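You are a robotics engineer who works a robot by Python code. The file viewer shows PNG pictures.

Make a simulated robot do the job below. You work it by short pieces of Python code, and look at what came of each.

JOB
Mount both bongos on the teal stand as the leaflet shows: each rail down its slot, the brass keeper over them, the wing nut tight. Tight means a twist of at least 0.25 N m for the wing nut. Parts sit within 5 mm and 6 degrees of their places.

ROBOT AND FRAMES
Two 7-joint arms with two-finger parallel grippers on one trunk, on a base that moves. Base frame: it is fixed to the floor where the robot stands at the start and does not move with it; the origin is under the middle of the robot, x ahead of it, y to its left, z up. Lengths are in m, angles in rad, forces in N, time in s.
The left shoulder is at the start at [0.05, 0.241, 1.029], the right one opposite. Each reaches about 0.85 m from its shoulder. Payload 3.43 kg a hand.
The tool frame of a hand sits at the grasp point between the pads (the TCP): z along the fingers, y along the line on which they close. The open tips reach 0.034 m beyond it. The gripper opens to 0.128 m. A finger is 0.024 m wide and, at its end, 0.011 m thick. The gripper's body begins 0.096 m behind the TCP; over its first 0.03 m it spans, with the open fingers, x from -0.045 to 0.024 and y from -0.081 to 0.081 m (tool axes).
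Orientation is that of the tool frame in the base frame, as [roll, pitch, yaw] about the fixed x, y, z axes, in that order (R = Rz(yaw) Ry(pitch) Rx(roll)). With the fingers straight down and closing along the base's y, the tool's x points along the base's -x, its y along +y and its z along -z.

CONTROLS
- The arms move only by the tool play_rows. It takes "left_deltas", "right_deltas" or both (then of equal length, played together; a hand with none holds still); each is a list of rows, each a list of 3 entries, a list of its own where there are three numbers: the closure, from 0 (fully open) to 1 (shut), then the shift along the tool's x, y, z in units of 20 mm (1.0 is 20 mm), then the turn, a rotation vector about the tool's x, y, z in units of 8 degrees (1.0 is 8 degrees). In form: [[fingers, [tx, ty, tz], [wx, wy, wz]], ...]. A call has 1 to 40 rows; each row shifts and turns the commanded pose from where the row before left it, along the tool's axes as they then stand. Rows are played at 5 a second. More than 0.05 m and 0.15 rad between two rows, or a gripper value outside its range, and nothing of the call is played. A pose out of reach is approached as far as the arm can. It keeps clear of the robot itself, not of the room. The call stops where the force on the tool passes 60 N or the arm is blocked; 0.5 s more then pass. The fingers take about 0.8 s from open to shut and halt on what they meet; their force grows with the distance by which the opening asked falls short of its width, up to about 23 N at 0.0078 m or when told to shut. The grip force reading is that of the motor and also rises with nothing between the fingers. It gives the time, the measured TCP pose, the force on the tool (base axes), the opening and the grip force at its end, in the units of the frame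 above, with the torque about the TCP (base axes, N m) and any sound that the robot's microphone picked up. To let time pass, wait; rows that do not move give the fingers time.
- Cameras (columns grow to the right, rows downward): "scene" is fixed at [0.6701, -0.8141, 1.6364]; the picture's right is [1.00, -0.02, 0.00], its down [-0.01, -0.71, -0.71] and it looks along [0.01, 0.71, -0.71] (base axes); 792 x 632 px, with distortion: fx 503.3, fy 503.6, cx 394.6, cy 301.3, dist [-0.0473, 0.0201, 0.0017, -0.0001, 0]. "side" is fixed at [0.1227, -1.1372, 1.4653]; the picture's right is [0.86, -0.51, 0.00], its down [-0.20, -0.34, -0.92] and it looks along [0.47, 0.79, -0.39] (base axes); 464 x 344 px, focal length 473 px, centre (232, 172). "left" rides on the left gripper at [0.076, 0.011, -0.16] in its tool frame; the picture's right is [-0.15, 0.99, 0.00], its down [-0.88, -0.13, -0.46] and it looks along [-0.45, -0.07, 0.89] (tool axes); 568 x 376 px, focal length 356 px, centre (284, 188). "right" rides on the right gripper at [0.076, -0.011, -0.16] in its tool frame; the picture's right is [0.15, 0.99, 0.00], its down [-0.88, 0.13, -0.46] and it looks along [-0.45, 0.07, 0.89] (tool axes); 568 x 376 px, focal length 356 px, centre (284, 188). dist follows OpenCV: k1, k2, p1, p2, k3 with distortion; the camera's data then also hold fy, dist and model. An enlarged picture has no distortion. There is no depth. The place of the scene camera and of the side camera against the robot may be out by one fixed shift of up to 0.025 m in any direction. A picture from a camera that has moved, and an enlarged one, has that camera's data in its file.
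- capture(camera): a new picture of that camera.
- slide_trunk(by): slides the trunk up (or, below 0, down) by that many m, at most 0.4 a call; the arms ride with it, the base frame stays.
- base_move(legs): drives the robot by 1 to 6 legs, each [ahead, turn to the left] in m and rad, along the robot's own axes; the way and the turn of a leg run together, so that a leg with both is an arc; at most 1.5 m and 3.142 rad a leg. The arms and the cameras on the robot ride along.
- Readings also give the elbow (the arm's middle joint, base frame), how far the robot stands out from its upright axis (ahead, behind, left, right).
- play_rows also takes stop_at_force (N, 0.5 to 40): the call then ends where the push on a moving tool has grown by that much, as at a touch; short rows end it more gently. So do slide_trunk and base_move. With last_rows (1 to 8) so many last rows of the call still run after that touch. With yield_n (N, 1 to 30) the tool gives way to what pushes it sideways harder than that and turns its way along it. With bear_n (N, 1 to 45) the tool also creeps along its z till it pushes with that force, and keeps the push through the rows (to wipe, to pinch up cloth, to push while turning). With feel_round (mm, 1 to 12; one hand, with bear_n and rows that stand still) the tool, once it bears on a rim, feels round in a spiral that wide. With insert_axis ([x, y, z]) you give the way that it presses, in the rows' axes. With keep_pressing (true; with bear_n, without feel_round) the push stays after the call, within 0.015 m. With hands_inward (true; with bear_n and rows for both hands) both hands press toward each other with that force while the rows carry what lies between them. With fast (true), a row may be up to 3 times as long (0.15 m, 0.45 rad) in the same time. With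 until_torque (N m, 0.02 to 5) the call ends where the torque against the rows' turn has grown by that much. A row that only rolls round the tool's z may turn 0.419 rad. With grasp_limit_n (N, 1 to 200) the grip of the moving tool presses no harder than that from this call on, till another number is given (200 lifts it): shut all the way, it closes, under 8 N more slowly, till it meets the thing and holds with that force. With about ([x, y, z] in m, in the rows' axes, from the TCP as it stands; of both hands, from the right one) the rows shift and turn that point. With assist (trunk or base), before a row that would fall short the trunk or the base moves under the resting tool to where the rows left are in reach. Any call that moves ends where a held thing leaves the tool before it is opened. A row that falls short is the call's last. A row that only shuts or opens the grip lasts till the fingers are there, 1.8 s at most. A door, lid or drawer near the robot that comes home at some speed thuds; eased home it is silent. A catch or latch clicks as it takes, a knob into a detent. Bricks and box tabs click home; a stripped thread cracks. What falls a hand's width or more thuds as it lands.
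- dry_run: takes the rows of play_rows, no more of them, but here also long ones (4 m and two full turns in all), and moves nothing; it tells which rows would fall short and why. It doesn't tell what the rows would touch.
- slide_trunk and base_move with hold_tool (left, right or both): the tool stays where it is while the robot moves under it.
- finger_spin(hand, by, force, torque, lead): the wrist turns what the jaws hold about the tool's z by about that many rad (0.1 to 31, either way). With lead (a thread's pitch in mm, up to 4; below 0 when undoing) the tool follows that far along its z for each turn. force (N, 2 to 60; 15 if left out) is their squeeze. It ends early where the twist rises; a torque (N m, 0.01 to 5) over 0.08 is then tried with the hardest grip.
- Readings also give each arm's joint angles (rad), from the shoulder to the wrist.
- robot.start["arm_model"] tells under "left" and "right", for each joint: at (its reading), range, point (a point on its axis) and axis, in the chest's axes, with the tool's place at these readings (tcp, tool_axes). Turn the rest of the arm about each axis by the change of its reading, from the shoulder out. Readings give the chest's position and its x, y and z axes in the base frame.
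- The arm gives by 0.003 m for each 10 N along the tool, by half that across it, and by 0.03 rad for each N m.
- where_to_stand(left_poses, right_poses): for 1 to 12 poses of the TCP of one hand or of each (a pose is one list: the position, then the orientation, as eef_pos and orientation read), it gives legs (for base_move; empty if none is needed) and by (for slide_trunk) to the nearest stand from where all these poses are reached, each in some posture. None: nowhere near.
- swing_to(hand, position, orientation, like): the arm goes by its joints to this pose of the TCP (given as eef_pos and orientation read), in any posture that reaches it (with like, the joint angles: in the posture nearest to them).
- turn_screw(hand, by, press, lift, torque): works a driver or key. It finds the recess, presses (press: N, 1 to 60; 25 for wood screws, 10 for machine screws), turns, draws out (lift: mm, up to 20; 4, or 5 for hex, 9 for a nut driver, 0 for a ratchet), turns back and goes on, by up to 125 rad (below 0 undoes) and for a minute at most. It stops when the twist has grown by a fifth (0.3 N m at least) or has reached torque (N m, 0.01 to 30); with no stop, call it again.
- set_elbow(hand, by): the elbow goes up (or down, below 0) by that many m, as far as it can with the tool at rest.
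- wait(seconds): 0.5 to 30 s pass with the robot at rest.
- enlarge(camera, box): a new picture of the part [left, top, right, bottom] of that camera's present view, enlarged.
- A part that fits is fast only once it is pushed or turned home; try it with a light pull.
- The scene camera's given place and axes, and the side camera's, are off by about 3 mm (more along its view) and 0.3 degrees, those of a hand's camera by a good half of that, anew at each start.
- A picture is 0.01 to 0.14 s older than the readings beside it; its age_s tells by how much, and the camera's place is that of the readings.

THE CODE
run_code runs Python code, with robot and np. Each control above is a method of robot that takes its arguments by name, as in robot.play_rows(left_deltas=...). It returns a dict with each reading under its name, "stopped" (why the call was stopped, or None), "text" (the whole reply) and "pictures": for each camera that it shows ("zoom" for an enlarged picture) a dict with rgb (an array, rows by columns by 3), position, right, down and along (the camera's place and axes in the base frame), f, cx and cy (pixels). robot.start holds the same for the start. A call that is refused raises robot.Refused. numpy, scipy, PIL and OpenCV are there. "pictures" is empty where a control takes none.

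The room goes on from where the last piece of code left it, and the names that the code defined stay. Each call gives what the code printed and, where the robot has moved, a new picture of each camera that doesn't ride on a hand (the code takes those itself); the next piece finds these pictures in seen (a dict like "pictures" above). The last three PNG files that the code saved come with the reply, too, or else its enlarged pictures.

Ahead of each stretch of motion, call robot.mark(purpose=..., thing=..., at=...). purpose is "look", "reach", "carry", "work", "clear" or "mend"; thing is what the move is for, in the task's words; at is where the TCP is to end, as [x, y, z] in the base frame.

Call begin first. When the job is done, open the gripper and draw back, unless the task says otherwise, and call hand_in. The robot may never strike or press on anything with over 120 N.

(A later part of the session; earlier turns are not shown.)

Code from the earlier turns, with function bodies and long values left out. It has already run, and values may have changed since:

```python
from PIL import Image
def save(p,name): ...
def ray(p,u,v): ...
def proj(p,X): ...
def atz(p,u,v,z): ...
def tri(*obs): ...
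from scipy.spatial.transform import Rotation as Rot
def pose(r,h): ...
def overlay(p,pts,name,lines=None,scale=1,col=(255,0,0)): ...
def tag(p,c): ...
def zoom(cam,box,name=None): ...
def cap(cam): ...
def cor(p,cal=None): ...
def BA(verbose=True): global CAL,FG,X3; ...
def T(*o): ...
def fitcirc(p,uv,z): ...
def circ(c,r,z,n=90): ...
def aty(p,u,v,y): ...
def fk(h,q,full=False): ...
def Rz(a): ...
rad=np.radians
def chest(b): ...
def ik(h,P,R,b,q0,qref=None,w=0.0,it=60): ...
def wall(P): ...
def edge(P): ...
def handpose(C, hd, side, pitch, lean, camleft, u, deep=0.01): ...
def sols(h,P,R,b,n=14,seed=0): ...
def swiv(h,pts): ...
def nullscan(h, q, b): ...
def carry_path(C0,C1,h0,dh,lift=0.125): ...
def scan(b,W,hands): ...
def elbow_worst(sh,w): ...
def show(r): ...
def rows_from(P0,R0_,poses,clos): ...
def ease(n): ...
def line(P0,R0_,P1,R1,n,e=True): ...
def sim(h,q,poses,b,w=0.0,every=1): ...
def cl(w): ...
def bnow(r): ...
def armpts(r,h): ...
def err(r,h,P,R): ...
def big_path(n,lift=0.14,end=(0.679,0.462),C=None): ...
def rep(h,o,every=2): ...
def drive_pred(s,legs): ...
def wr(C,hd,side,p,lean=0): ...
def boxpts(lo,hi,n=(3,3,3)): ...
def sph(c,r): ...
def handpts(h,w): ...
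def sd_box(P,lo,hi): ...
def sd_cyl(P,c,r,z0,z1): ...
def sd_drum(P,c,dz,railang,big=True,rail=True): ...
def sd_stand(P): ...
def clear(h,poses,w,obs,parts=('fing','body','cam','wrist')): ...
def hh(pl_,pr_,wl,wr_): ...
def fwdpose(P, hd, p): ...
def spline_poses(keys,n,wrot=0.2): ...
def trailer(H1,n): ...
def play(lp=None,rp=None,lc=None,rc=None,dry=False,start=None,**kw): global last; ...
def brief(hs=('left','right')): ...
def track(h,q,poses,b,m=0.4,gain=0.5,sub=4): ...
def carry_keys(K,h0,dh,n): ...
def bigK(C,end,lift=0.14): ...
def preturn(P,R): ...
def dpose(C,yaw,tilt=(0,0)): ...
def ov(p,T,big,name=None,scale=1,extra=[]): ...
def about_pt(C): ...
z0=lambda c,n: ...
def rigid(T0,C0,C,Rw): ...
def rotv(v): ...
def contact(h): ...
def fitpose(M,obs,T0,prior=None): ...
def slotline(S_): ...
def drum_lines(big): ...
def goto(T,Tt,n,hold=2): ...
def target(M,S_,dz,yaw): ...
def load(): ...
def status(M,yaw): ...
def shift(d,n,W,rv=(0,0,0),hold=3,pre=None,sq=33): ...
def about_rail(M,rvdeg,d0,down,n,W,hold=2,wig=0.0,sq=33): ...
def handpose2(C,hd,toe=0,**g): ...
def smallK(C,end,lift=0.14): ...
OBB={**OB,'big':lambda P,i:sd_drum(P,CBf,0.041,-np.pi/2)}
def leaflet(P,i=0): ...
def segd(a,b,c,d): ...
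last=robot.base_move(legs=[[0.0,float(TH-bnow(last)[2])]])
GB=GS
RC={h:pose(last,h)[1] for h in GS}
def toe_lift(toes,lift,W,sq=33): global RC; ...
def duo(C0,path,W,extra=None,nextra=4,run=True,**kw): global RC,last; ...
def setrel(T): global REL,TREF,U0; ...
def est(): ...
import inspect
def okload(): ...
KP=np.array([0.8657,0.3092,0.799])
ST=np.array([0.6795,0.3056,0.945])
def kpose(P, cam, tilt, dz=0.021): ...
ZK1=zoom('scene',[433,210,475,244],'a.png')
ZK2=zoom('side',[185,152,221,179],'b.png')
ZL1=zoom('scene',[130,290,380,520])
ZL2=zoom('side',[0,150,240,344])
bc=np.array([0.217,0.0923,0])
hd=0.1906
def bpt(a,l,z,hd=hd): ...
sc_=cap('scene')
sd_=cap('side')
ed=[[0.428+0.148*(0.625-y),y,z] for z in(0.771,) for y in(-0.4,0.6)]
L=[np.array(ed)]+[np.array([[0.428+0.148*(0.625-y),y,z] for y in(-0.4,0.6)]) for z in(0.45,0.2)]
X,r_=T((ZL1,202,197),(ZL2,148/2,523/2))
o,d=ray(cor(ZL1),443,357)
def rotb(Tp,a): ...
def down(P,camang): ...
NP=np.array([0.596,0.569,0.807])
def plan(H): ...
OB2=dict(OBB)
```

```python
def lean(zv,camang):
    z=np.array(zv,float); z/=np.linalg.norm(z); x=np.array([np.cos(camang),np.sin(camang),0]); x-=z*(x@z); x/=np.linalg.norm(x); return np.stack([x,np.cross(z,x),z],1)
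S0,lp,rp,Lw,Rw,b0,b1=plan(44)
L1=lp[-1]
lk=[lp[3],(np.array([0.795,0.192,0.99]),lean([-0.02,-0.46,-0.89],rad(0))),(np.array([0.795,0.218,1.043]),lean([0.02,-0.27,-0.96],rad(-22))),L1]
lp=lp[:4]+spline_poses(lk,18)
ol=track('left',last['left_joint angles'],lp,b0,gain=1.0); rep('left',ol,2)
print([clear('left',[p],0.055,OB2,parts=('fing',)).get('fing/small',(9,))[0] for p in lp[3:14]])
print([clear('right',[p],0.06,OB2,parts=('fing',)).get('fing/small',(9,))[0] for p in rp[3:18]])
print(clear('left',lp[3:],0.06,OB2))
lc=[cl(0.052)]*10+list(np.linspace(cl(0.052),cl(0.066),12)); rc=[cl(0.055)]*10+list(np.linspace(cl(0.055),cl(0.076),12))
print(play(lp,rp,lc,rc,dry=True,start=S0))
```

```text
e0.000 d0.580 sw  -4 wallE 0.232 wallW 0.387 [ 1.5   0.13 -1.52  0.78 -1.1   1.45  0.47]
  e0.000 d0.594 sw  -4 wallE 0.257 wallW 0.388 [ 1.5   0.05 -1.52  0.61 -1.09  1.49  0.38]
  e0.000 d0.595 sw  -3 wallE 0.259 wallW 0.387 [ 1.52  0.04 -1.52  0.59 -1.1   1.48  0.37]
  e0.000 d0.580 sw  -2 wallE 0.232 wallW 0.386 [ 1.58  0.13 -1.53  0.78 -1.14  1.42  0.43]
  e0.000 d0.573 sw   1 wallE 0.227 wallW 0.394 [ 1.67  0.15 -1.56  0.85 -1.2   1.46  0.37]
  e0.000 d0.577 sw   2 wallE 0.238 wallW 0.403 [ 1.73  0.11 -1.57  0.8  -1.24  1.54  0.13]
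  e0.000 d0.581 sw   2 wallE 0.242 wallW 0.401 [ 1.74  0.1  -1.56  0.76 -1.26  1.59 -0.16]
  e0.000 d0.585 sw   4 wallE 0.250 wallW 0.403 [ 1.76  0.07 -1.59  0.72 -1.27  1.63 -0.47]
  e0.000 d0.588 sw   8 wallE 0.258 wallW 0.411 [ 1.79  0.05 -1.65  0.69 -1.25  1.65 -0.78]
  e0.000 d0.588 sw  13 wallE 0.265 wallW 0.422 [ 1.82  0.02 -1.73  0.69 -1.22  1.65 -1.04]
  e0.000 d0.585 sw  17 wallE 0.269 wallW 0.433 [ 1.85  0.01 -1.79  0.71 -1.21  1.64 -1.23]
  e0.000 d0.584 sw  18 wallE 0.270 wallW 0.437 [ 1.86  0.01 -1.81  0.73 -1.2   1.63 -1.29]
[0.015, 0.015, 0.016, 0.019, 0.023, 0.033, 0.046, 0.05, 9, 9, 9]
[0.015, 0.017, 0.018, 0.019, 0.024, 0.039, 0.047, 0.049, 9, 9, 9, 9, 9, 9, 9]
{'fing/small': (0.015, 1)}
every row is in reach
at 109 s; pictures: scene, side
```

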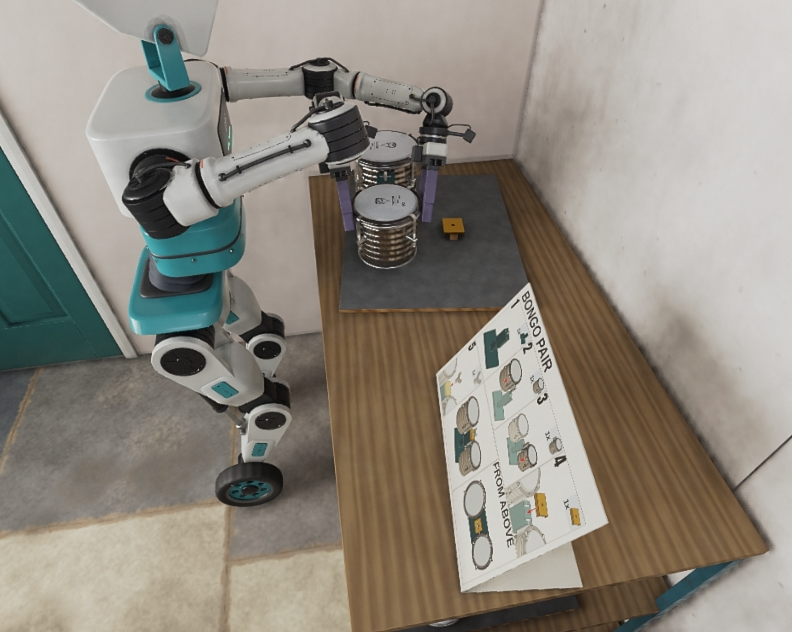

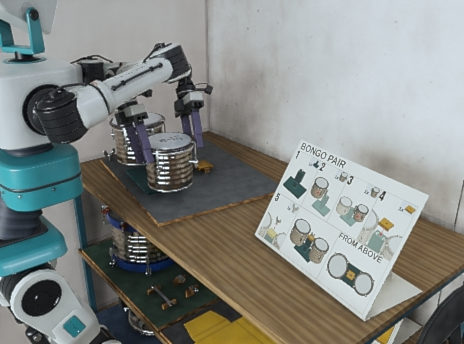

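```python
robot.mark(purpose='clear',thing='small bongo',at=[0.79,0.181,0.95])
play(lp[:4],rp[:4],lc[:4],rc[:4],start=S0); brief()
print(err(last,'left',*lp[3]),err(last,'right',*rp[3]))
free=all(np.linalg.norm(last[h+'_force'])<3 for h in GB) and np.linalg.norm(pose(last,'left')[0]-pose(last,'right')[0])>0.187+0.016
print('free',free)
if free and last['stopped'] is None:
    robot.mark(purpose='reach',thing='brass keeper',at=rp[-1][0].tolist())
    play(lp[4:],rp[4:],lc[4:],rc[4:]); brief(); print(err(last,'left',*lp[-1]),err(last,'right',*rp[-1]))
    ZS1=zoom('scene',[365,165,410,200],'a.png')
```

```text
t 110.1 stopped None chest [0.2203, 0.0893, 1.182]
left [0.7911, 0.1753, 0.9481] F [0.5, 0.0, -0.5] T [0.02, 0.01, 0.02] w 0.0511 g 0.1 q [1.499, 0.0, -1.517, 0.518, -1.089, 1.501, 0.354] sw -4 wallE 0.273
right [0.5623, 0.1579, 0.9533] F [0.4, 0.3, 0.6] T [-0.01, 0.02, 0.01] w 0.0549 g 0.1 q [1.838, -0.049, -1.831, 1.717, -1.367, 1.621, 1.754] sw 22 wallE 0.701
  > stops so far: 2, the hardest at 66 N
(array([ 1.7, -5.7, -2. ]), array([-0.39, -0.13,  0.4 ])) (array([-8.9, -1.4,  2.4]), array([-0.09, -0.26, -0.01]))
free True
Traceback (most recent call last):
  File "code87", line 8, in <module>
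    play(lp[4:],rp[4:],lc[4:],rc[4:]); brief(); print(err(last,'left',*lp[-1]),err(last,'right',*rp[-1]))
    ~~~~^^^^^^^^^^^^^^^^^^^^^^^^^^^^^
  File "code32", line 8, in play
    last=robot.play_rows(**a,**kw); return last
Refused: row 12 steps farther than a row can; nothing moved
at 110 s; pictures: scene, side
```

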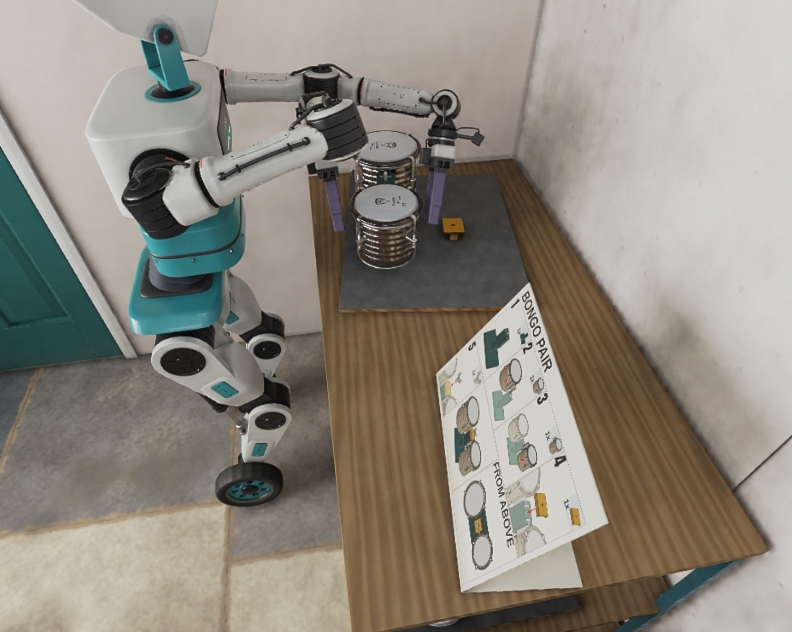

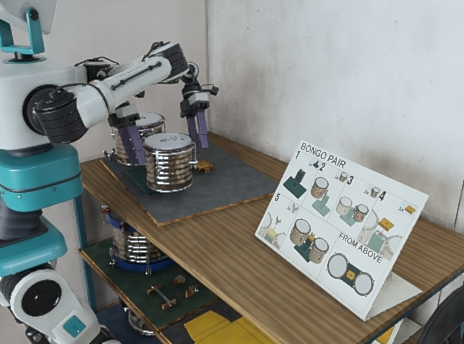

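```python
def maxstep(start,ps):
    q=[start]+list(ps); return max(np.linalg.norm(b_[0]-a[0]) for a,b_ in zip(q,q[1:])),max(np.linalg.norm(Rot.from_matrix(b_[1]@a[1].T).as_rotvec()) for a,b_ in zip(q,q[1:]))
def mix(Ra,Rb,t): return rotv(Rot.from_matrix(Rb@Ra.T).as_rotvec()*t)@Ra
R1=rp[-1]; Pr,Rr0=pose(last,'right')
lk[0]=pose(last,'left')
rk=[(Pr,Rr0),(Pr+[0.0,0.0,0.055],mix(Rr0,R1[1],0.05)),(np.array([0.60,0.115,1.06]),mix(Rr0,R1[1],0.25)),(np.array([0.74,0.01,1.065]),mix(Rr0,R1[1],0.7)),R1]
n=21
lp=spline_poses(lk,n); rp=spline_poses(rk,n); print(maxstep(lk[0],lp),maxstep(rk[0],rp),clear('left',lp,0.06,OB2),clear('right',rp,0.07,OB2))
lc=[cl(0.052)]*7+list(np.linspace(cl(0.052),cl(0.066),n-7)); rc=[cl(0.055)]*7+list(np.linspace(cl(0.055),cl(0.076),n-7))
assert maxstep(lk[0],lp)[1]<0.149
robot.mark(purpose='reach',thing='brass keeper',at=rp[-1][0].tolist())
play(lp,rp,lc,rc); brief(); print(err(last,'left',*lp[-1]),err(last,'right',*rp[-1]))
ZS1=zoom('scene',[365,165,410,200],'a.png')
cR_=cap('right'); cL_=cap('left'); Image.fromarray(np.hstack([cL_['rgb'],cR_['rgb']])).save('b.png')
```

```text
(np.float64(0.016502769478731083), np.float64(0.13069856347858805)) (np.float64(0.02920376519654304), np.float64(0.06749865699789473)) {'fing/small': (0.016, 0)} {'fing/small': (0.02, 2)}
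t 114.8 stopped None chest [0.2203, 0.0893, 1.182]
left [0.7895, 0.2479, 1.0561] F [0.6, 0.1, -0.1] T [0.02, -0.01, 0.0] w 0.0662 g 0.0 q [1.784, 0.014, -1.602, 0.721, -1.408, 1.717, -1.279] sw 6 wallE 0.269
right [0.8615, -0.0796, 1.0534] F [-0.2, 0.2, 1.3] T [0.0, 0.0, -0.02] w 0.0759 g 0.0 q [1.787, 0.552, -1.62, 0.958, -1.461, 1.731, -0.391] sw 2 wallE 0.882
  > stops so far: 2, the hardest at 66 N
(array([-0.1,  0.2,  1.1]), array([ 0.35,  0.25, -0.17])) (array([ 0.7, -0.4, -1.6]), array([-0.26, -0.08, -0.08]))
at 115 s; pictures: scene, side, a.png, b.png
```

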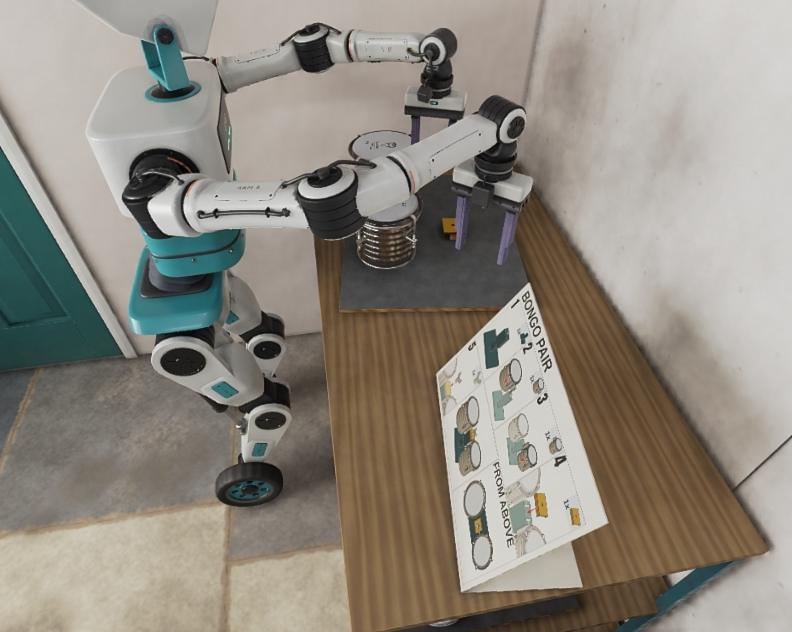

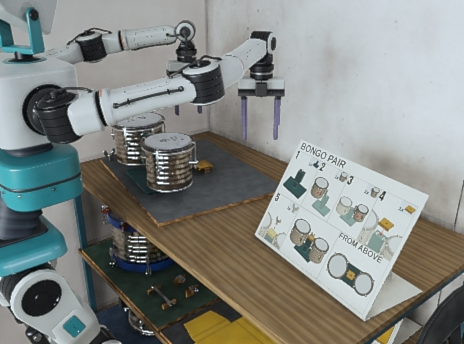

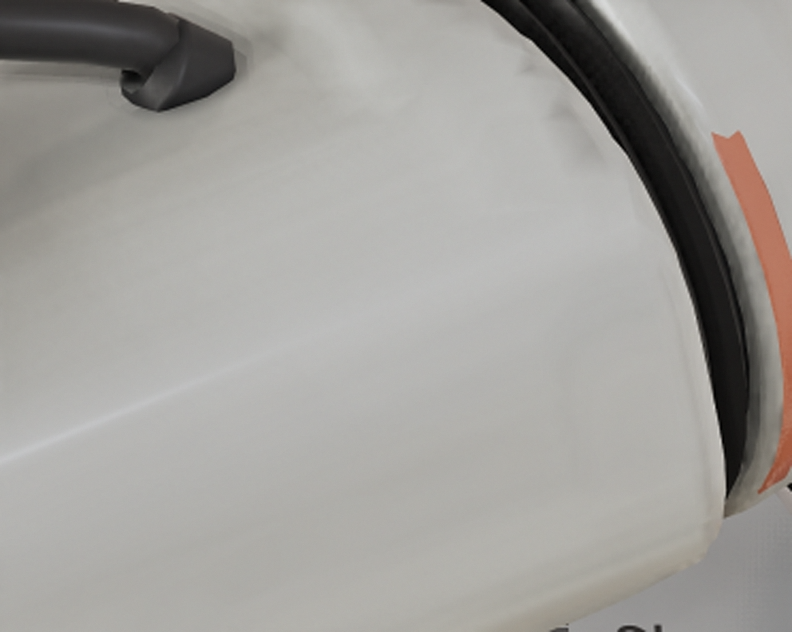

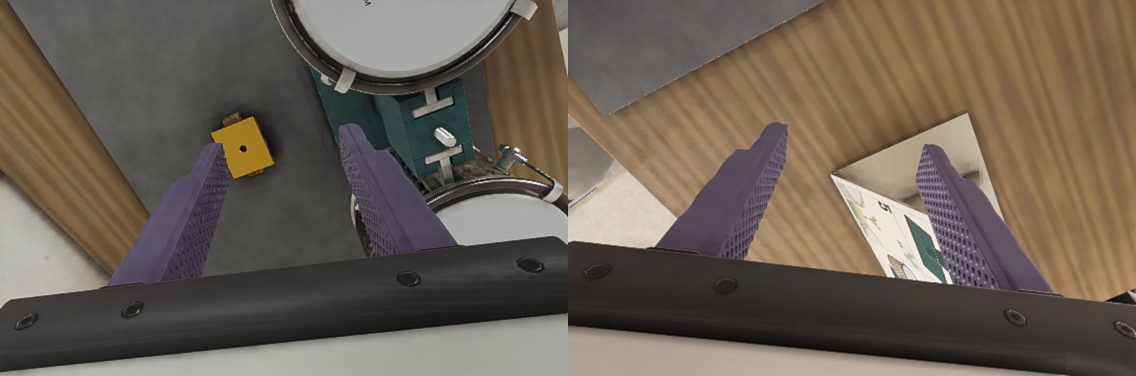

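```python
LS=zoom('left',[360,75,525,195]); LK=zoom('left',[185,105,305,185])
blk=np.array([[.6556,.271,.9452],[.7033,.271,.9452],[.7033,.341,.9452],[.6556,.341,.9452],[.6556,.271,.9452]])
overlay(cor(LS),None,'a.png',scale=2); overlay(cor(LK),None,'b.png',scale=2)
```

```text
at 115 s; pictures: a.png, b.png
```

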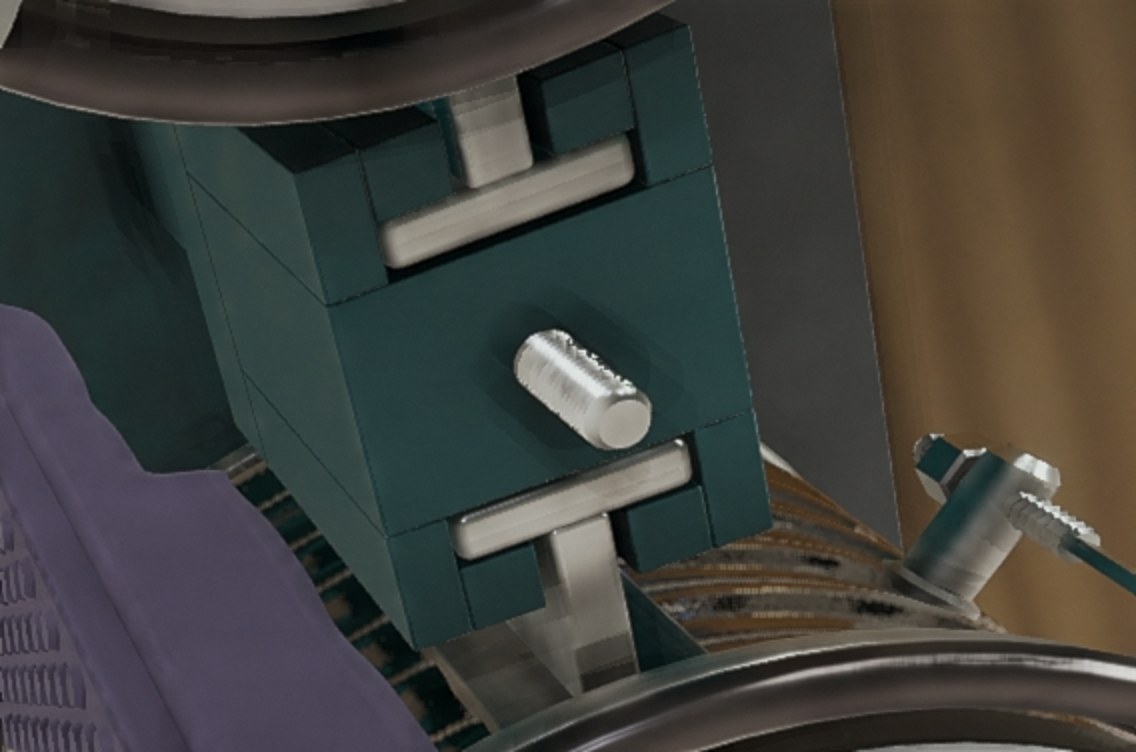

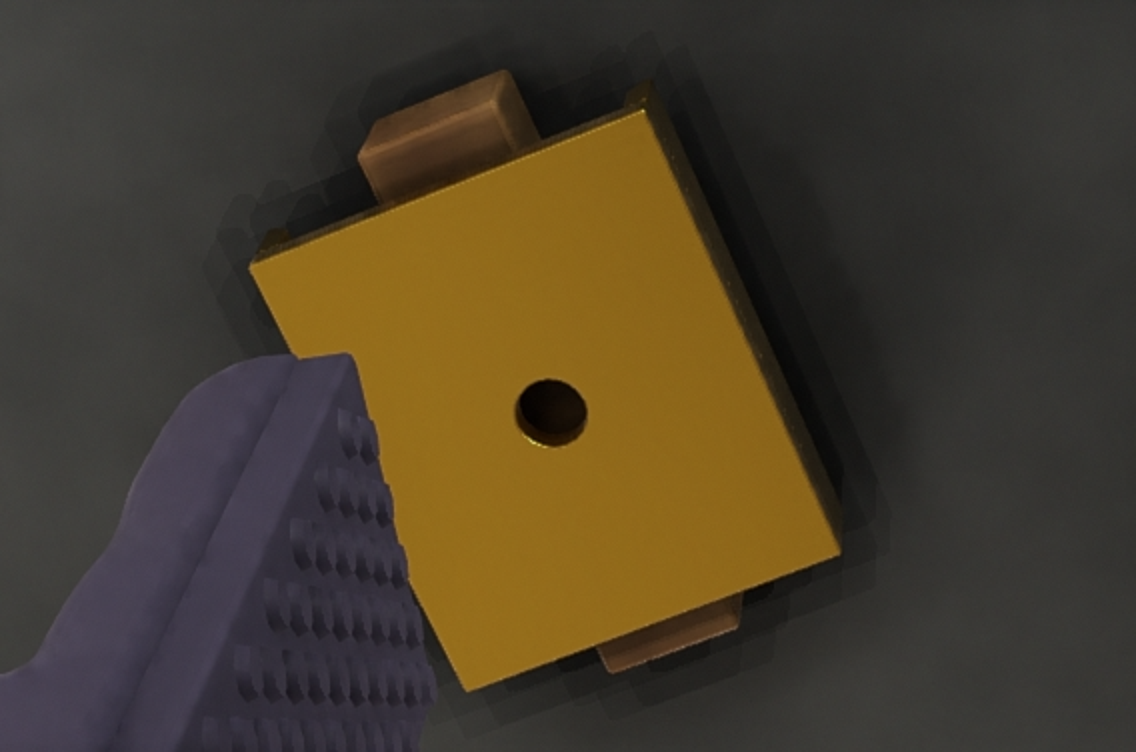

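```python
B4=np.array([atz(cor(LS),u/2,v/2,0.9452) for u,v in[(296,173),(690,27),(773,528),(415,650)]]); print(B4,B4.mean(0))
print('yaw',np.degrees(np.arctan2(*(B4[0]+B4[3]-B4[1]-B4[2])[[1,0]])),np.degrees(np.arctan2(*(B4[2]+B4[3]-B4[1]-B4[0])[[1,0]]))-90)
print('stud',[atz(cor(LS),625/2,423/2,z) for z in(0.967,0.969,0.971)],atz(cor(LS),546/2,360/2,0.9452))
kc={'+-':((250,267),(550,396),(358,174)),'--':((646,110),(247,396),(188,210)),'-+':((840,553),(217,185),None),'++':((468,691),(510,182),(254,99)),'h':((551,413),(381,286),(222,152))}
K4={}
for k,(a,b_,c) in kc.items():
    o=[(LK,a[0]/2,a[1]/2),(ZK1,*b_)]+([(ZK2,*c)] if c else [])
    X,r_=T(*o); K4[k]=X; print(k,X,r_,atz(cor(LK),a[0]/2,a[1]/2,0.799),atz(cor(ZK1),*b_,0.799))
Kz=np.array([atz(cor(LK),kc[k][0][0]/2,kc[k][0][1]/2,0.799) for k in('+-','--','-+','++')])
print('yaw',np.degrees(np.arctan2(*(Kz[0]+Kz[3]-Kz[1]-Kz[2])[[1,0]])),np.degrees(np.arctan2(*(Kz[2]+Kz[3]-Kz[1]-Kz[0])[[1,0]]))-90)
print('flange bottom',aty(cor(ZK1),541,458,K4['+-'][1]),aty(cor(ZK1),545,415,K4['+-'][1]),aty(cor(ZK1),550,396,K4['+-'][1]),aty(cor(ZK1),529,417,K4['+-'][1]),aty(cor(ZK1),263,418,K4['+-'][1]))
```

```text
[[0.7013 0.2709 0.9452]
 [0.6538 0.2712 0.9452]
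 [0.6537 0.3404 0.9452]
 [0.7013 0.3405 0.9452]] [0.6775 0.3057 0.9452]
yaw -0.15570497635015418 0.028669988578201355
stud [array([0.6766, 0.3069, 0.967 ]), array([0.6773, 0.3059, 0.969 ]), array([0.678 , 0.3048, 0.971 ])] [0.6773 0.3061 0.9452]
+- [0.8923 0.2735 0.7994] [0.0005, 0.0003, 0.0002] [0.8919 0.2736 0.799 ] [0.8927 0.2738 0.799 ]
-- [0.8363 0.2732 0.8004] [0.0009, 0.0005, 0.0004] [0.8357 0.2737 0.799 ] [0.8371 0.275  0.799 ]
-+ [0.8365 0.3392 0.7997] [0.0005, 0.0005] [0.8362 0.3395 0.799 ] [0.8372 0.3404 0.799 ]
++ [0.8922 0.3389 0.8002] [0.0007, 0.0005, 0.0004] [0.8918 0.3395 0.799 ] [0.8929 0.3401 0.799 ]
h [0.8643 0.3058 0.8007] [0.0007, 0.0004, 0.0004] [0.864  0.3065 0.799 ] [0.8651 0.3079 0.799 ]
yaw -0.0561743955869573 -0.20923148607730013
flange bottom [0.8923 0.2735 0.785 ] [0.8921 0.2735 0.7949] [0.8926 0.2735 0.7993] [0.8892 0.2735 0.7945] [0.8401 0.2735 0.7951]
at 115 s; pictures: none, as the robot has not moved
```

```python
KP=np.array([0.8642,0.3063,0.7997]); ST=np.array([0.678,0.3058,0.9452])
dH=rad(44)-0.197+0.0064
A=armpts(last,'left'); A2=bc+(Rz(dH)@(A-bc).T).T; print(dH,wall(A2[[1,3,5]]))
robot.mark(purpose='reach',thing='brass keeper',at=[0.85,0.30,1.055])
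last=robot.base_move(legs=[[0.0,float(dH)]]); brief(); print(np.degrees(bnow(last)[2]),last['robot x, y, heading'])
cR_=cap('right'); cL_=cap('left'); Image.fromarray(np.hstack([cL_['rgb'],cR_['rgb']])).save('b.png')
```

```text
0.5773448708775049 [0.2814 0.1181 0.1269]
t 117.1 stopped None chest [0.2203, 0.0895, 1.182]
left [0.6109, 0.5336, 1.0556] F [0.4, 0.6, -0.3] T [0.01, 0.0, -0.01] w 0.0662 g 0.1 q [1.784, 0.016, -1.602, 0.724, -1.408, 1.717, -1.276] sw 6 wallE 0.119
right [0.8503, 0.2981, 1.0536] F [-0.4, 0.6, 0.6] T [-0.01, -0.02, 0.02] w 0.0759 g 0.0 q [1.787, 0.559, -1.618, 0.965, -1.459, 1.726, -0.389] sw 1 wallE 0.640
  > stops so far: 2, the hardest at 66 N
44.08431798346354 [0.2217, 0.0909, 0.776]
at 117 s; pictures: scene, side, b.png
```

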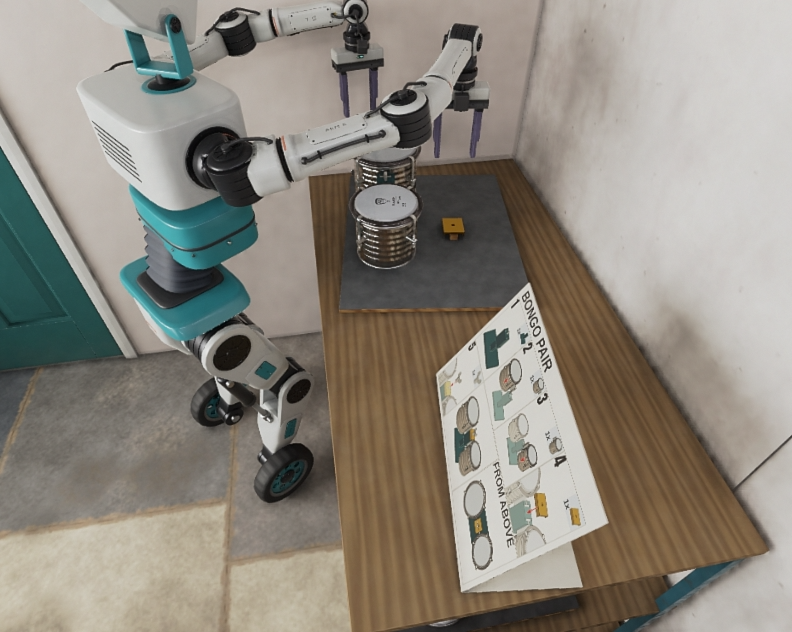

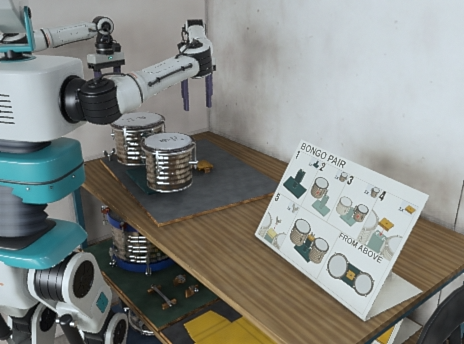

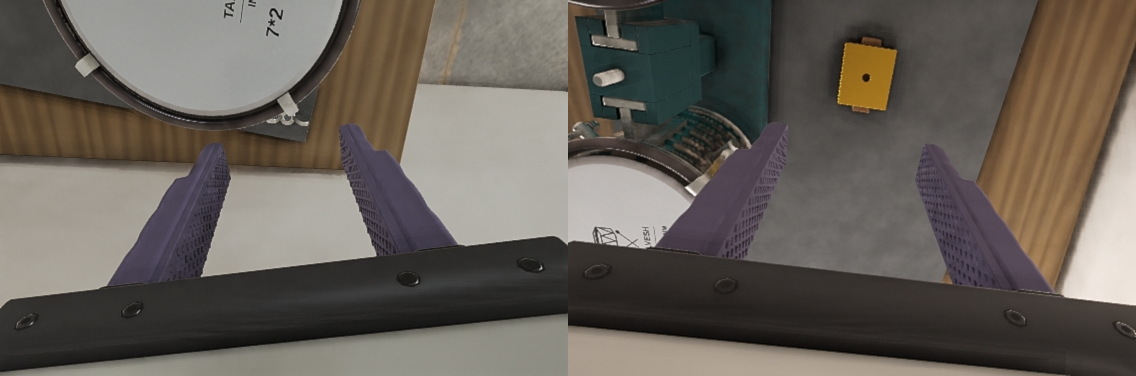

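```python
RK=zoom('right',[235,30,360,120]); RS=zoom('right',[0,10,150,125]); LN=zoom('left',[245,85,335,145])
overlay(cor(RK),None,'a.png',scale=2); overlay(cor(RS),None,'b.png',scale=2); overlay(cor(LN),None,'c.png',scale=2)
```

```text
at 117 s; pictures: a.png, b.png, c.png
```

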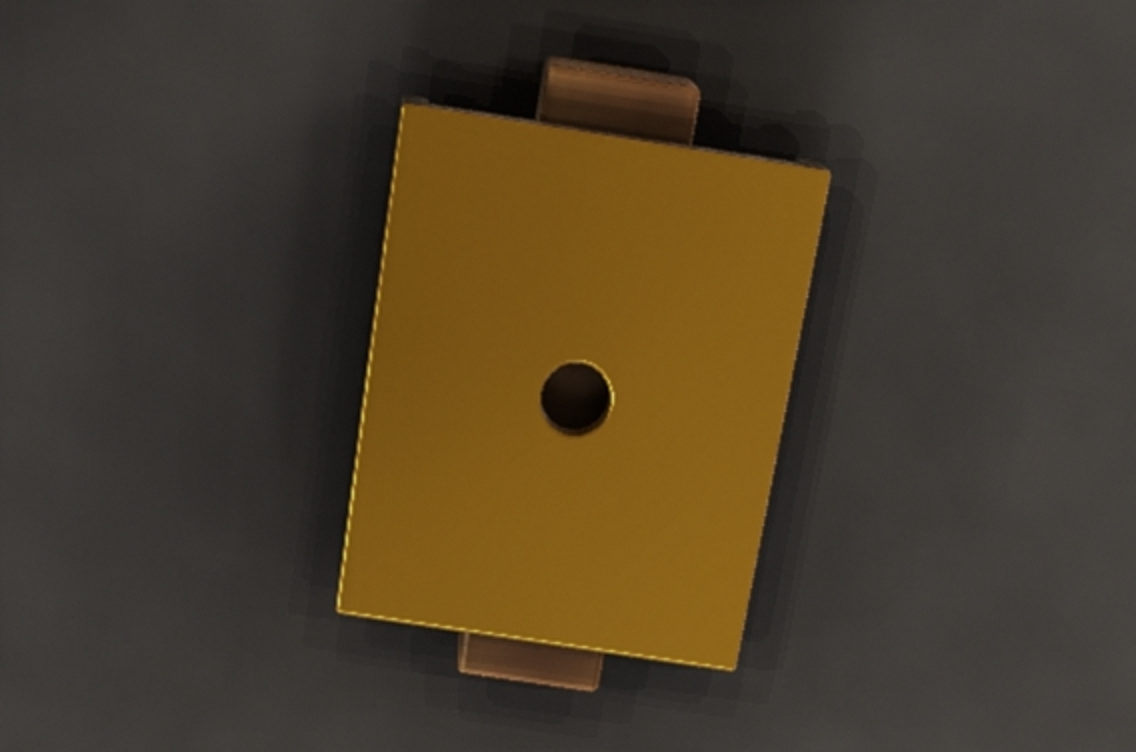

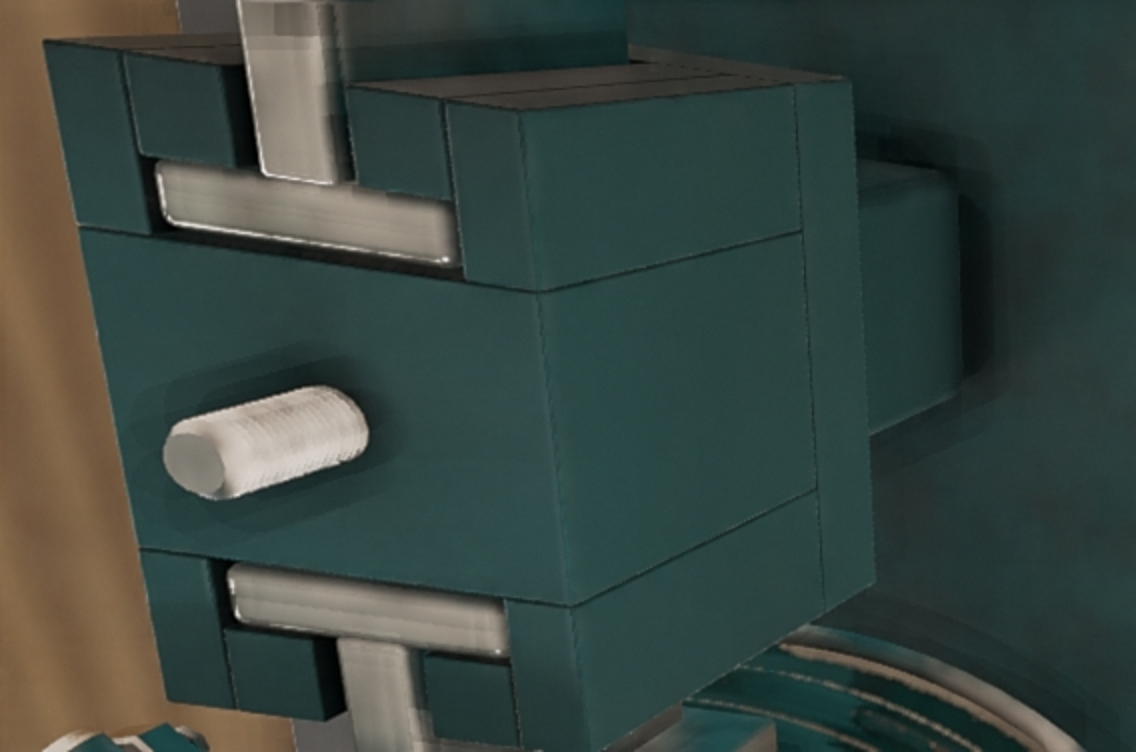

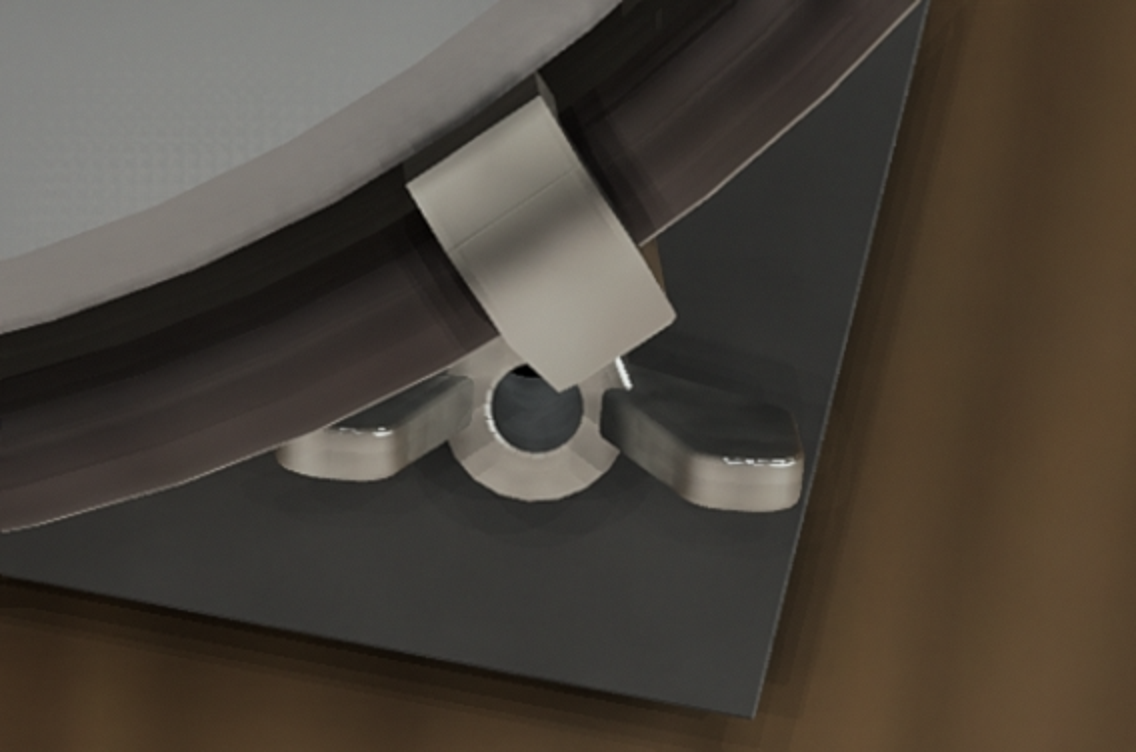

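```python
Kr=np.array([atz(cor(RK),u/2,v/2,0.7997) for u,v in[(736,670),(338,611),(403,104),(830,170)]]); print(Kr,Kr.mean(0),atz(cor(RK),577/2,397/2,0.7997))
print('yaw',np.degrees(np.arctan2(*(Kr[0]+Kr[3]-Kr[1]-Kr[2])[[1,0]])),np.degrees(np.arctan2(*(Kr[2]+Kr[3]-Kr[1]-Kr[0])[[1,0]]))-90)
for nm,(a,b_) in {'stud':((193,463),(625,423)),'-+':((44,40),(773,528)),'++':((520,111),(415,650)),'--':((168,700),(690,27))}.items():
    print(nm,T((RS,a[0]/2,a[1]/2),(LS,b_[0]/2,b_[1]/2)),atz(cor(RS),a[0]/2,a[1]/2,0.969 if nm=='stud' else 0.9452))
print('stud base',atz(cor(RS),327/2,423/2,0.9452))
print('nut hole',atz(cor(LN),537/2,409/2,0.807))
Wg=[atz(cor(LN),u/2,v/2,0.823) for u,v in[(279,450),(803,480)]]; print(Wg,np.linalg.norm(Wg[0]-Wg[1]),np.degrees(np.arctan2(*(Wg[0]-Wg[1])[[1,0]])))
print('hook',[atz(cor(LN),u/2,v/2,0.962) for u,v in[(560,392),(677,317)]],'hoop',[atz(cor(LN),u/2,v/2,0.958) for u,v in[(5,528),(330,425),(920,3)]])
print('mat corner',atz(cor(LN),755/2,716/2,0.781))
uv=proj(cor(cap('scene')),NP)[0]; print(uv); uv2=proj(cor(cap('side')),NP)[0]; print(uv2)
ZN=zoom('scene',[335,160,375,192],'a.png'); ZN2=zoom('side',[92,135,128,162],'b.png')
```

```text
[[0.893  0.2771 0.7997]
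 [0.837  0.2771 0.7997]
 [0.8368 0.3428 0.7997]
 [0.8926 0.3431 0.7997]] [0.8649 0.31   0.7997] [0.8649 0.3102 0.7997]
yaw 0.17630966853012187 0.2661945302705959
stud (array([0.6762, 0.3078, 0.9653]), [0.0001, 0.0001]) [0.6787 0.3088 0.969 ]
-+ (array([0.652 , 0.3431, 0.9407]), [0.0001, 0.0001]) [0.6552 0.3436 0.9452]
++ (array([0.7002, 0.3434, 0.9404]), [0.0001, 0.0001]) [0.7026 0.344  0.9452]
-- (array([0.6524, 0.2726, 0.9409]), [0.0003, 0.0003]) [0.6557 0.2742 0.9452]
stud base [0.6783 0.3088 0.9452]
nut hole [0.5949 0.5699 0.807 ]
[array([0.618 , 0.5738, 0.823 ]), array([0.5711, 0.5671, 0.823 ])] 0.047317071239980406 8.036432245475641
hook [array([0.6051, 0.5258, 0.962 ]), array([0.5994, 0.5202, 0.962 ])] hoop [array([0.6354, 0.5414, 0.958 ]), array([0.6176, 0.5315, 0.958 ]), array([0.5895, 0.501 , 0.958 ])]
mat corner [0.5645 0.6041 0.781 ]
[359.2138 174.1072]
[110.06   153.9215]
at 117 s; pictures: a.png, b.png
```

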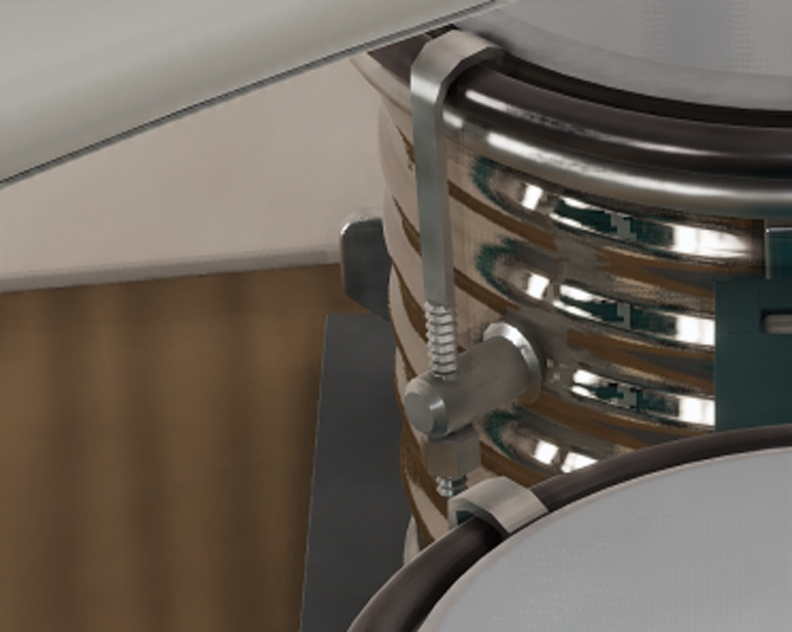

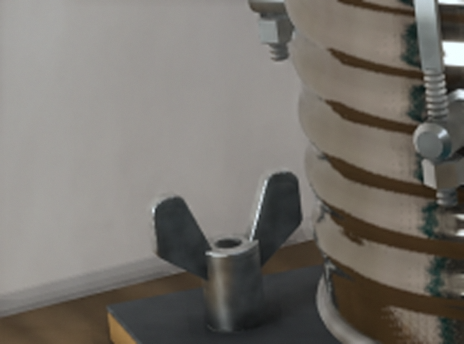

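```python
print('boss top',T((LN,537/2,409/2),(ZN2,230,243)),'wing-',T((LN,745/2,482/2),(ZN2,166,197)),'wing+',T((LN,345/2,452/2),(ZN2,281,175)))
print('wing- scene',aty(cor(ZN),362,214,0.566),aty(cor(ZN),340,235,0.566),aty(cor(ZN),342,283,0.566),aty(cor(ZN),388,320,0.568))
NP=np.array([0.595,0.5695,0.807]); b1=bnow(last)
for a in(14,17,20):
    Lp=down(NP+[0,0,0.070],rad(-90+a)); Lg=down(NP+[0,0,0.036],rad(-90+a))
    lk=[pose(last,'left'),(np.array([0.599,0.564,1.015]),mix(pose(last,'left')[1],Lp[1],0.8)),(np.array([0.595,0.5695,0.95]),Lp[1]),Lp]
    lp=spline_poses(lk,12); print(a,clear('left',lp,0.066,OB2),clear('left',[Lg],0.066,OB2))
ol=track('left',last['left_joint angles'],lp+[Lg],b1,gain=0.3); rep('left',ol,1)
```

```text
boss top (array([0.595 , 0.57  , 0.8062]), [0.0003, 0.0003]) wing- (array([0.5767, 0.5675, 0.8257]), [0.0001, 0.0001]) wing+ (array([0.613 , 0.5721, 0.8244]), [0.0008, 0.0008])
wing- scene [0.5769 0.566  0.8266] [0.572  0.566  0.8217] [0.5717 0.566  0.8104] [0.5807 0.568  0.8003]
14 {'fing/big': (0.021, 4), 'body/wall': (0.04, 7), 'body/big': (0.013, 11), 'wrist/wall': (0.028, 7)} {'fing/big': (0.024, 0), 'body/wall': (0.04, 0), 'body/big': (0.012, 0), 'cam/big': (0.019, 0), 'wrist/wall': (0.028, 0)}
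17 {'fing/big': (0.024, 4), 'body/wall': (0.039, 7), 'body/big': (0.016, 11), 'wrist/wall': (0.028, 7)} {'fing/big': (0.027, 0), 'body/wall': (0.039, 0), 'body/big': (0.014, 0), 'cam/big': (0.019, 0), 'wrist/wall': (0.028, 0)}
20 {'fing/big': (0.025, 3), 'body/wall': (0.039, 7), 'body/big': (0.018, 11), 'wrist/wall': (0.029, 7)} {'fing/big': (0.029, 0), 'body/wall': (0.039, 0), 'body/big': (0.017, 0), 'cam/big': (0.019, 0), 'wrist/wall': (0.029, 0)}
  e0.000 d0.584 sw   7 wallE 0.115 wallW 0.120 [ 1.78  0.03 -1.63  0.73 -1.39  1.7  -1.29]
  e0.000 d0.583 sw   8 wallE 0.109 wallW 0.110 [ 1.77  0.05 -1.65  0.74 -1.39  1.68 -1.3 ]
  e0.000 d0.582 sw   8 wallE 0.103 wallW 0.101 [ 1.75  0.07 -1.66  0.75 -1.39  1.65 -1.31]
  e0.000 d0.580 sw   8 wallE 0.098 wallW 0.095 [ 1.73  0.09 -1.68  0.77 -1.39  1.62 -1.31]
  e0.000 d0.578 sw   8 wallE 0.093 wallW 0.092 [ 1.7   0.11 -1.69  0.8  -1.41  1.59 -1.31]
  e0.000 d0.576 sw   8 wallE 0.090 wallW 0.090 [ 1.67  0.12 -1.7   0.82 -1.42  1.55 -1.3 ]
  e0.000 d0.575 sw   8 wallE 0.088 wallW 0.089 [ 1.64  0.12 -1.71  0.82 -1.43  1.52 -1.3 ]
  e0.000 d0.575 sw   9 wallE 0.088 wallW 0.089 [ 1.61  0.12 -1.72  0.82 -1.44  1.49 -1.3 ]
  e0.000 d0.576 sw   9 wallE 0.089 wallW 0.089 [ 1.58  0.12 -1.73  0.82 -1.46  1.46 -1.3 ]
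  e0.000 d0.577 sw   9 wallE 0.090 wallW 0.089 [ 1.55  0.11 -1.74  0.8  -1.46  1.43 -1.31]
  e0.000 d0.578 sw   9 wallE 0.092 wallW 0.090 [ 1.53  0.11 -1.75  0.79 -1.47  1.41 -1.31]
  e0.000 d0.579 sw   9 wallE 0.093 wallW 0.090 [ 1.52  0.1  -1.75  0.78 -1.48  1.4  -1.31]
  e0.000 d0.584 sw   9 wallE 0.100 wallW 0.089 [ 1.46  0.08 -1.77  0.73 -1.49  1.35 -1.34]
at 117 s; pictures: none, as the robot has not moved
```

```python
aN=rad(-90+17)
Lp=down(NP+[0,0,0.072],aN); Rl2=lean([-0.04,-0.006,-1],aN)
lk=[pose(last,'left'),(np.array([0.599,0.563,1.015]),lean([-0.025,-0.003,-1],aN)),(np.array([0.595,0.5685,0.95]),Rl2),Lp]
Rp=down([0.8645,0.308,0.847],rad(90)); n=11
lp=spline_poses(lk,n); rp=spline_poses([pose(last,'right'),(np.array([0.863,0.307,0.95]),Rp[1]),Rp],n)
ol=track('left',last['left_joint angles'],lp,b1,gain=0.3); print([round(float(wall(o[2][3])[0]),3) for o in ol],clear('left',lp,0.066,OB2),clear('right',rp,0.076,OB2),maxstep(pose(last,'right'),rp))
print(play(lp,rp,cl(0.064),cl(0.074),dry=True))
robot.mark(purpose='reach',thing='brass keeper',at=Rp[0].tolist())
play(lp,rp,cl(0.064),cl(0.074)); brief(); print(err(last,'left',*lp[-1]),err(last,'right',*rp[-1]))
cR_=cap('right'); cL_=cap('left'); Image.fromarray(np.hstack([cL_['rgb'],cR_['rgb']])).save('b.png')
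ZK1=zoom('scene',[428,205,480,246],'a.png'); ZK2=zoom('side',[183,148,225,179],'c.png')
```

```text
[0.116, 0.112, 0.108, 0.105, 0.102, 0.101, 0.1, 0.098, 0.096, 0.094, 0.093] {'fing/big': (0.021, 3), 'body/wall': (0.039, 10), 'body/big': (0.017, 10), 'wrist/wall': (0.028, 10)} {} (np.float64(0.02438988976735601), np.float64(0.001015796829381979))
every row is in reach
t 119.8 stopped None chest [0.2202, 0.0893, 1.182]
left [0.5937, 0.5706, 0.8799] F [0.3, -0.6, 0.4] T [0.01, 0.0, 0.02] w 0.0639 g 0.1 q [1.499, 0.117, -1.695, 0.799, -1.529, 1.426, -1.361] sw 5 wallE 0.090
right [0.862, 0.3089, 0.8458] F [-0.1, 0.2, -0.3] T [0.0, -0.02, 0.02] w 0.0743 g 0.1 q [1.435, 0.494, -1.669, 0.834, -1.552, 1.37, -0.456] sw 6 wallE 0.619
  > stops so far: 2, the hardest at 66 N
(array([-1.3,  1.1,  0.9]), array([-0.01, -0.16, -0.17])) (array([-2.5,  0.9, -1.2]), array([ 0.06, -0.15, -0.1 ]))
at 120 s; pictures: scene, side, b.png, a.png, c.png
```

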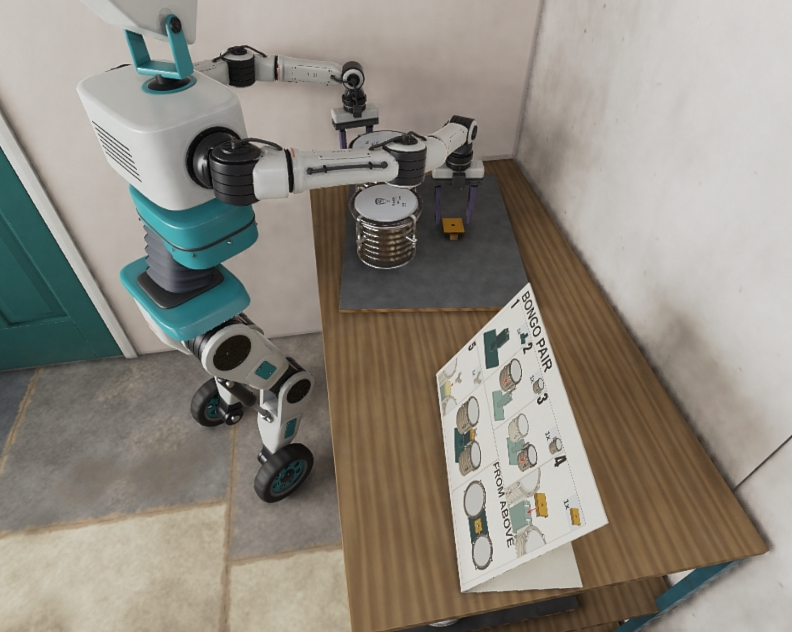

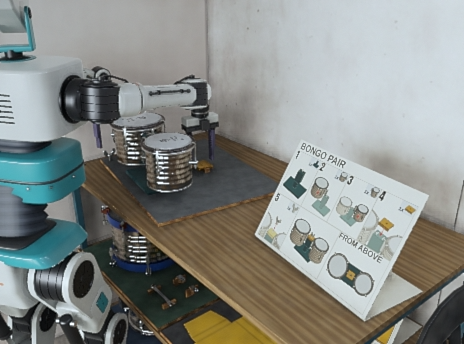

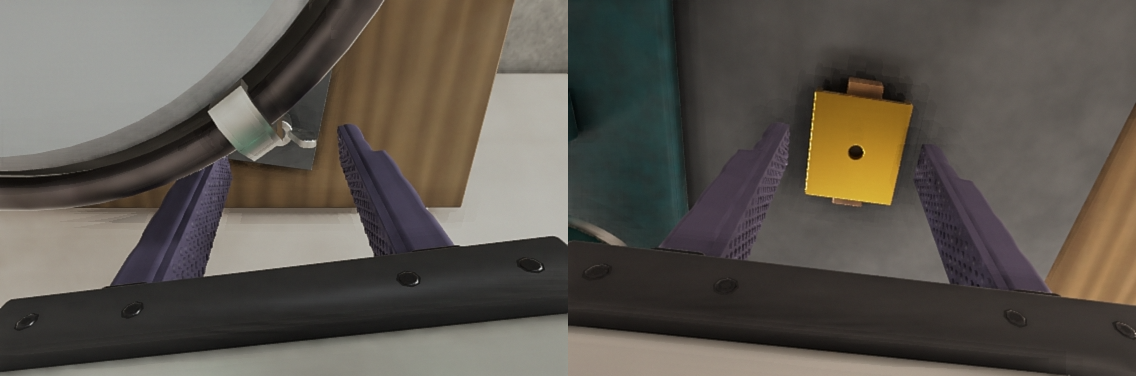

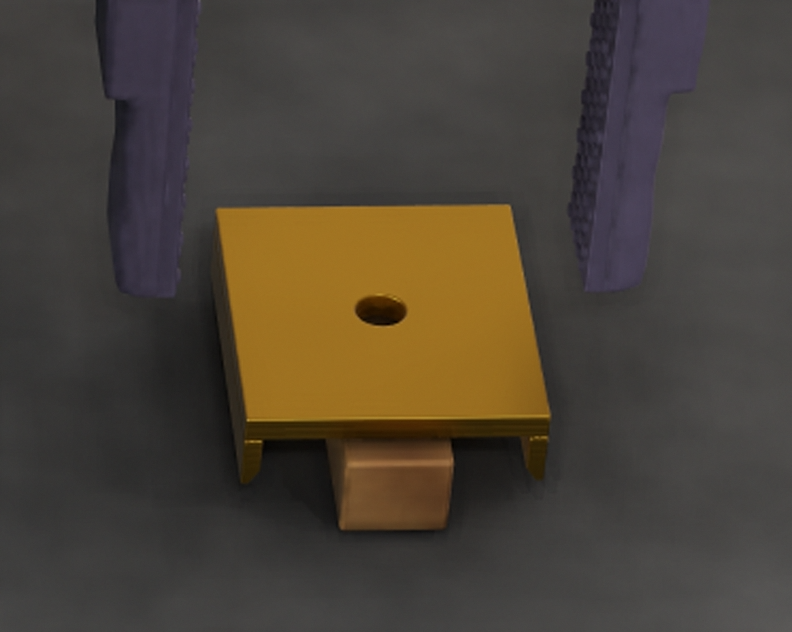

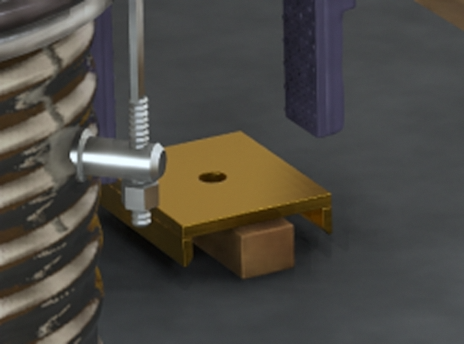

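```python
X,r_=T((ZK1,585,291),(ZK2,320,136)); print('tip +x near corner',X,r_)
Xl=aty(cor(ZK1),175,297,X[1]); print('tip -x',Xl,'mid',(X+Xl)/2,'TCP',pose(last,'right')[0])
print('keeper',T((ZK1,381,309),(ZK2,212,177)),T((ZK1,550,419),(ZK2,332,194)),T((ZK1,247,419),(ZK2,181,230)))
RK=zoom('right',[200,60,390,215],'a.png'); overlay(cor(RK),None,'a.png',scale=2)
```

```text
tip +x near corner [0.9003 0.2948 0.8122] [0.0, 0.0]
tip -x [0.8246 0.2948 0.8121] mid [0.8625 0.2948 0.8122] TCP [0.862  0.3089 0.8458]
keeper (array([0.8646, 0.3058, 0.8008]), [0.0001, 0.0001]) (array([0.8921, 0.2714, 0.801 ]), [0.0001, 0.0001]) (array([0.8372, 0.2756, 0.7984]), [0.0001, 0.0001])
at 120 s; pictures: a.png
```

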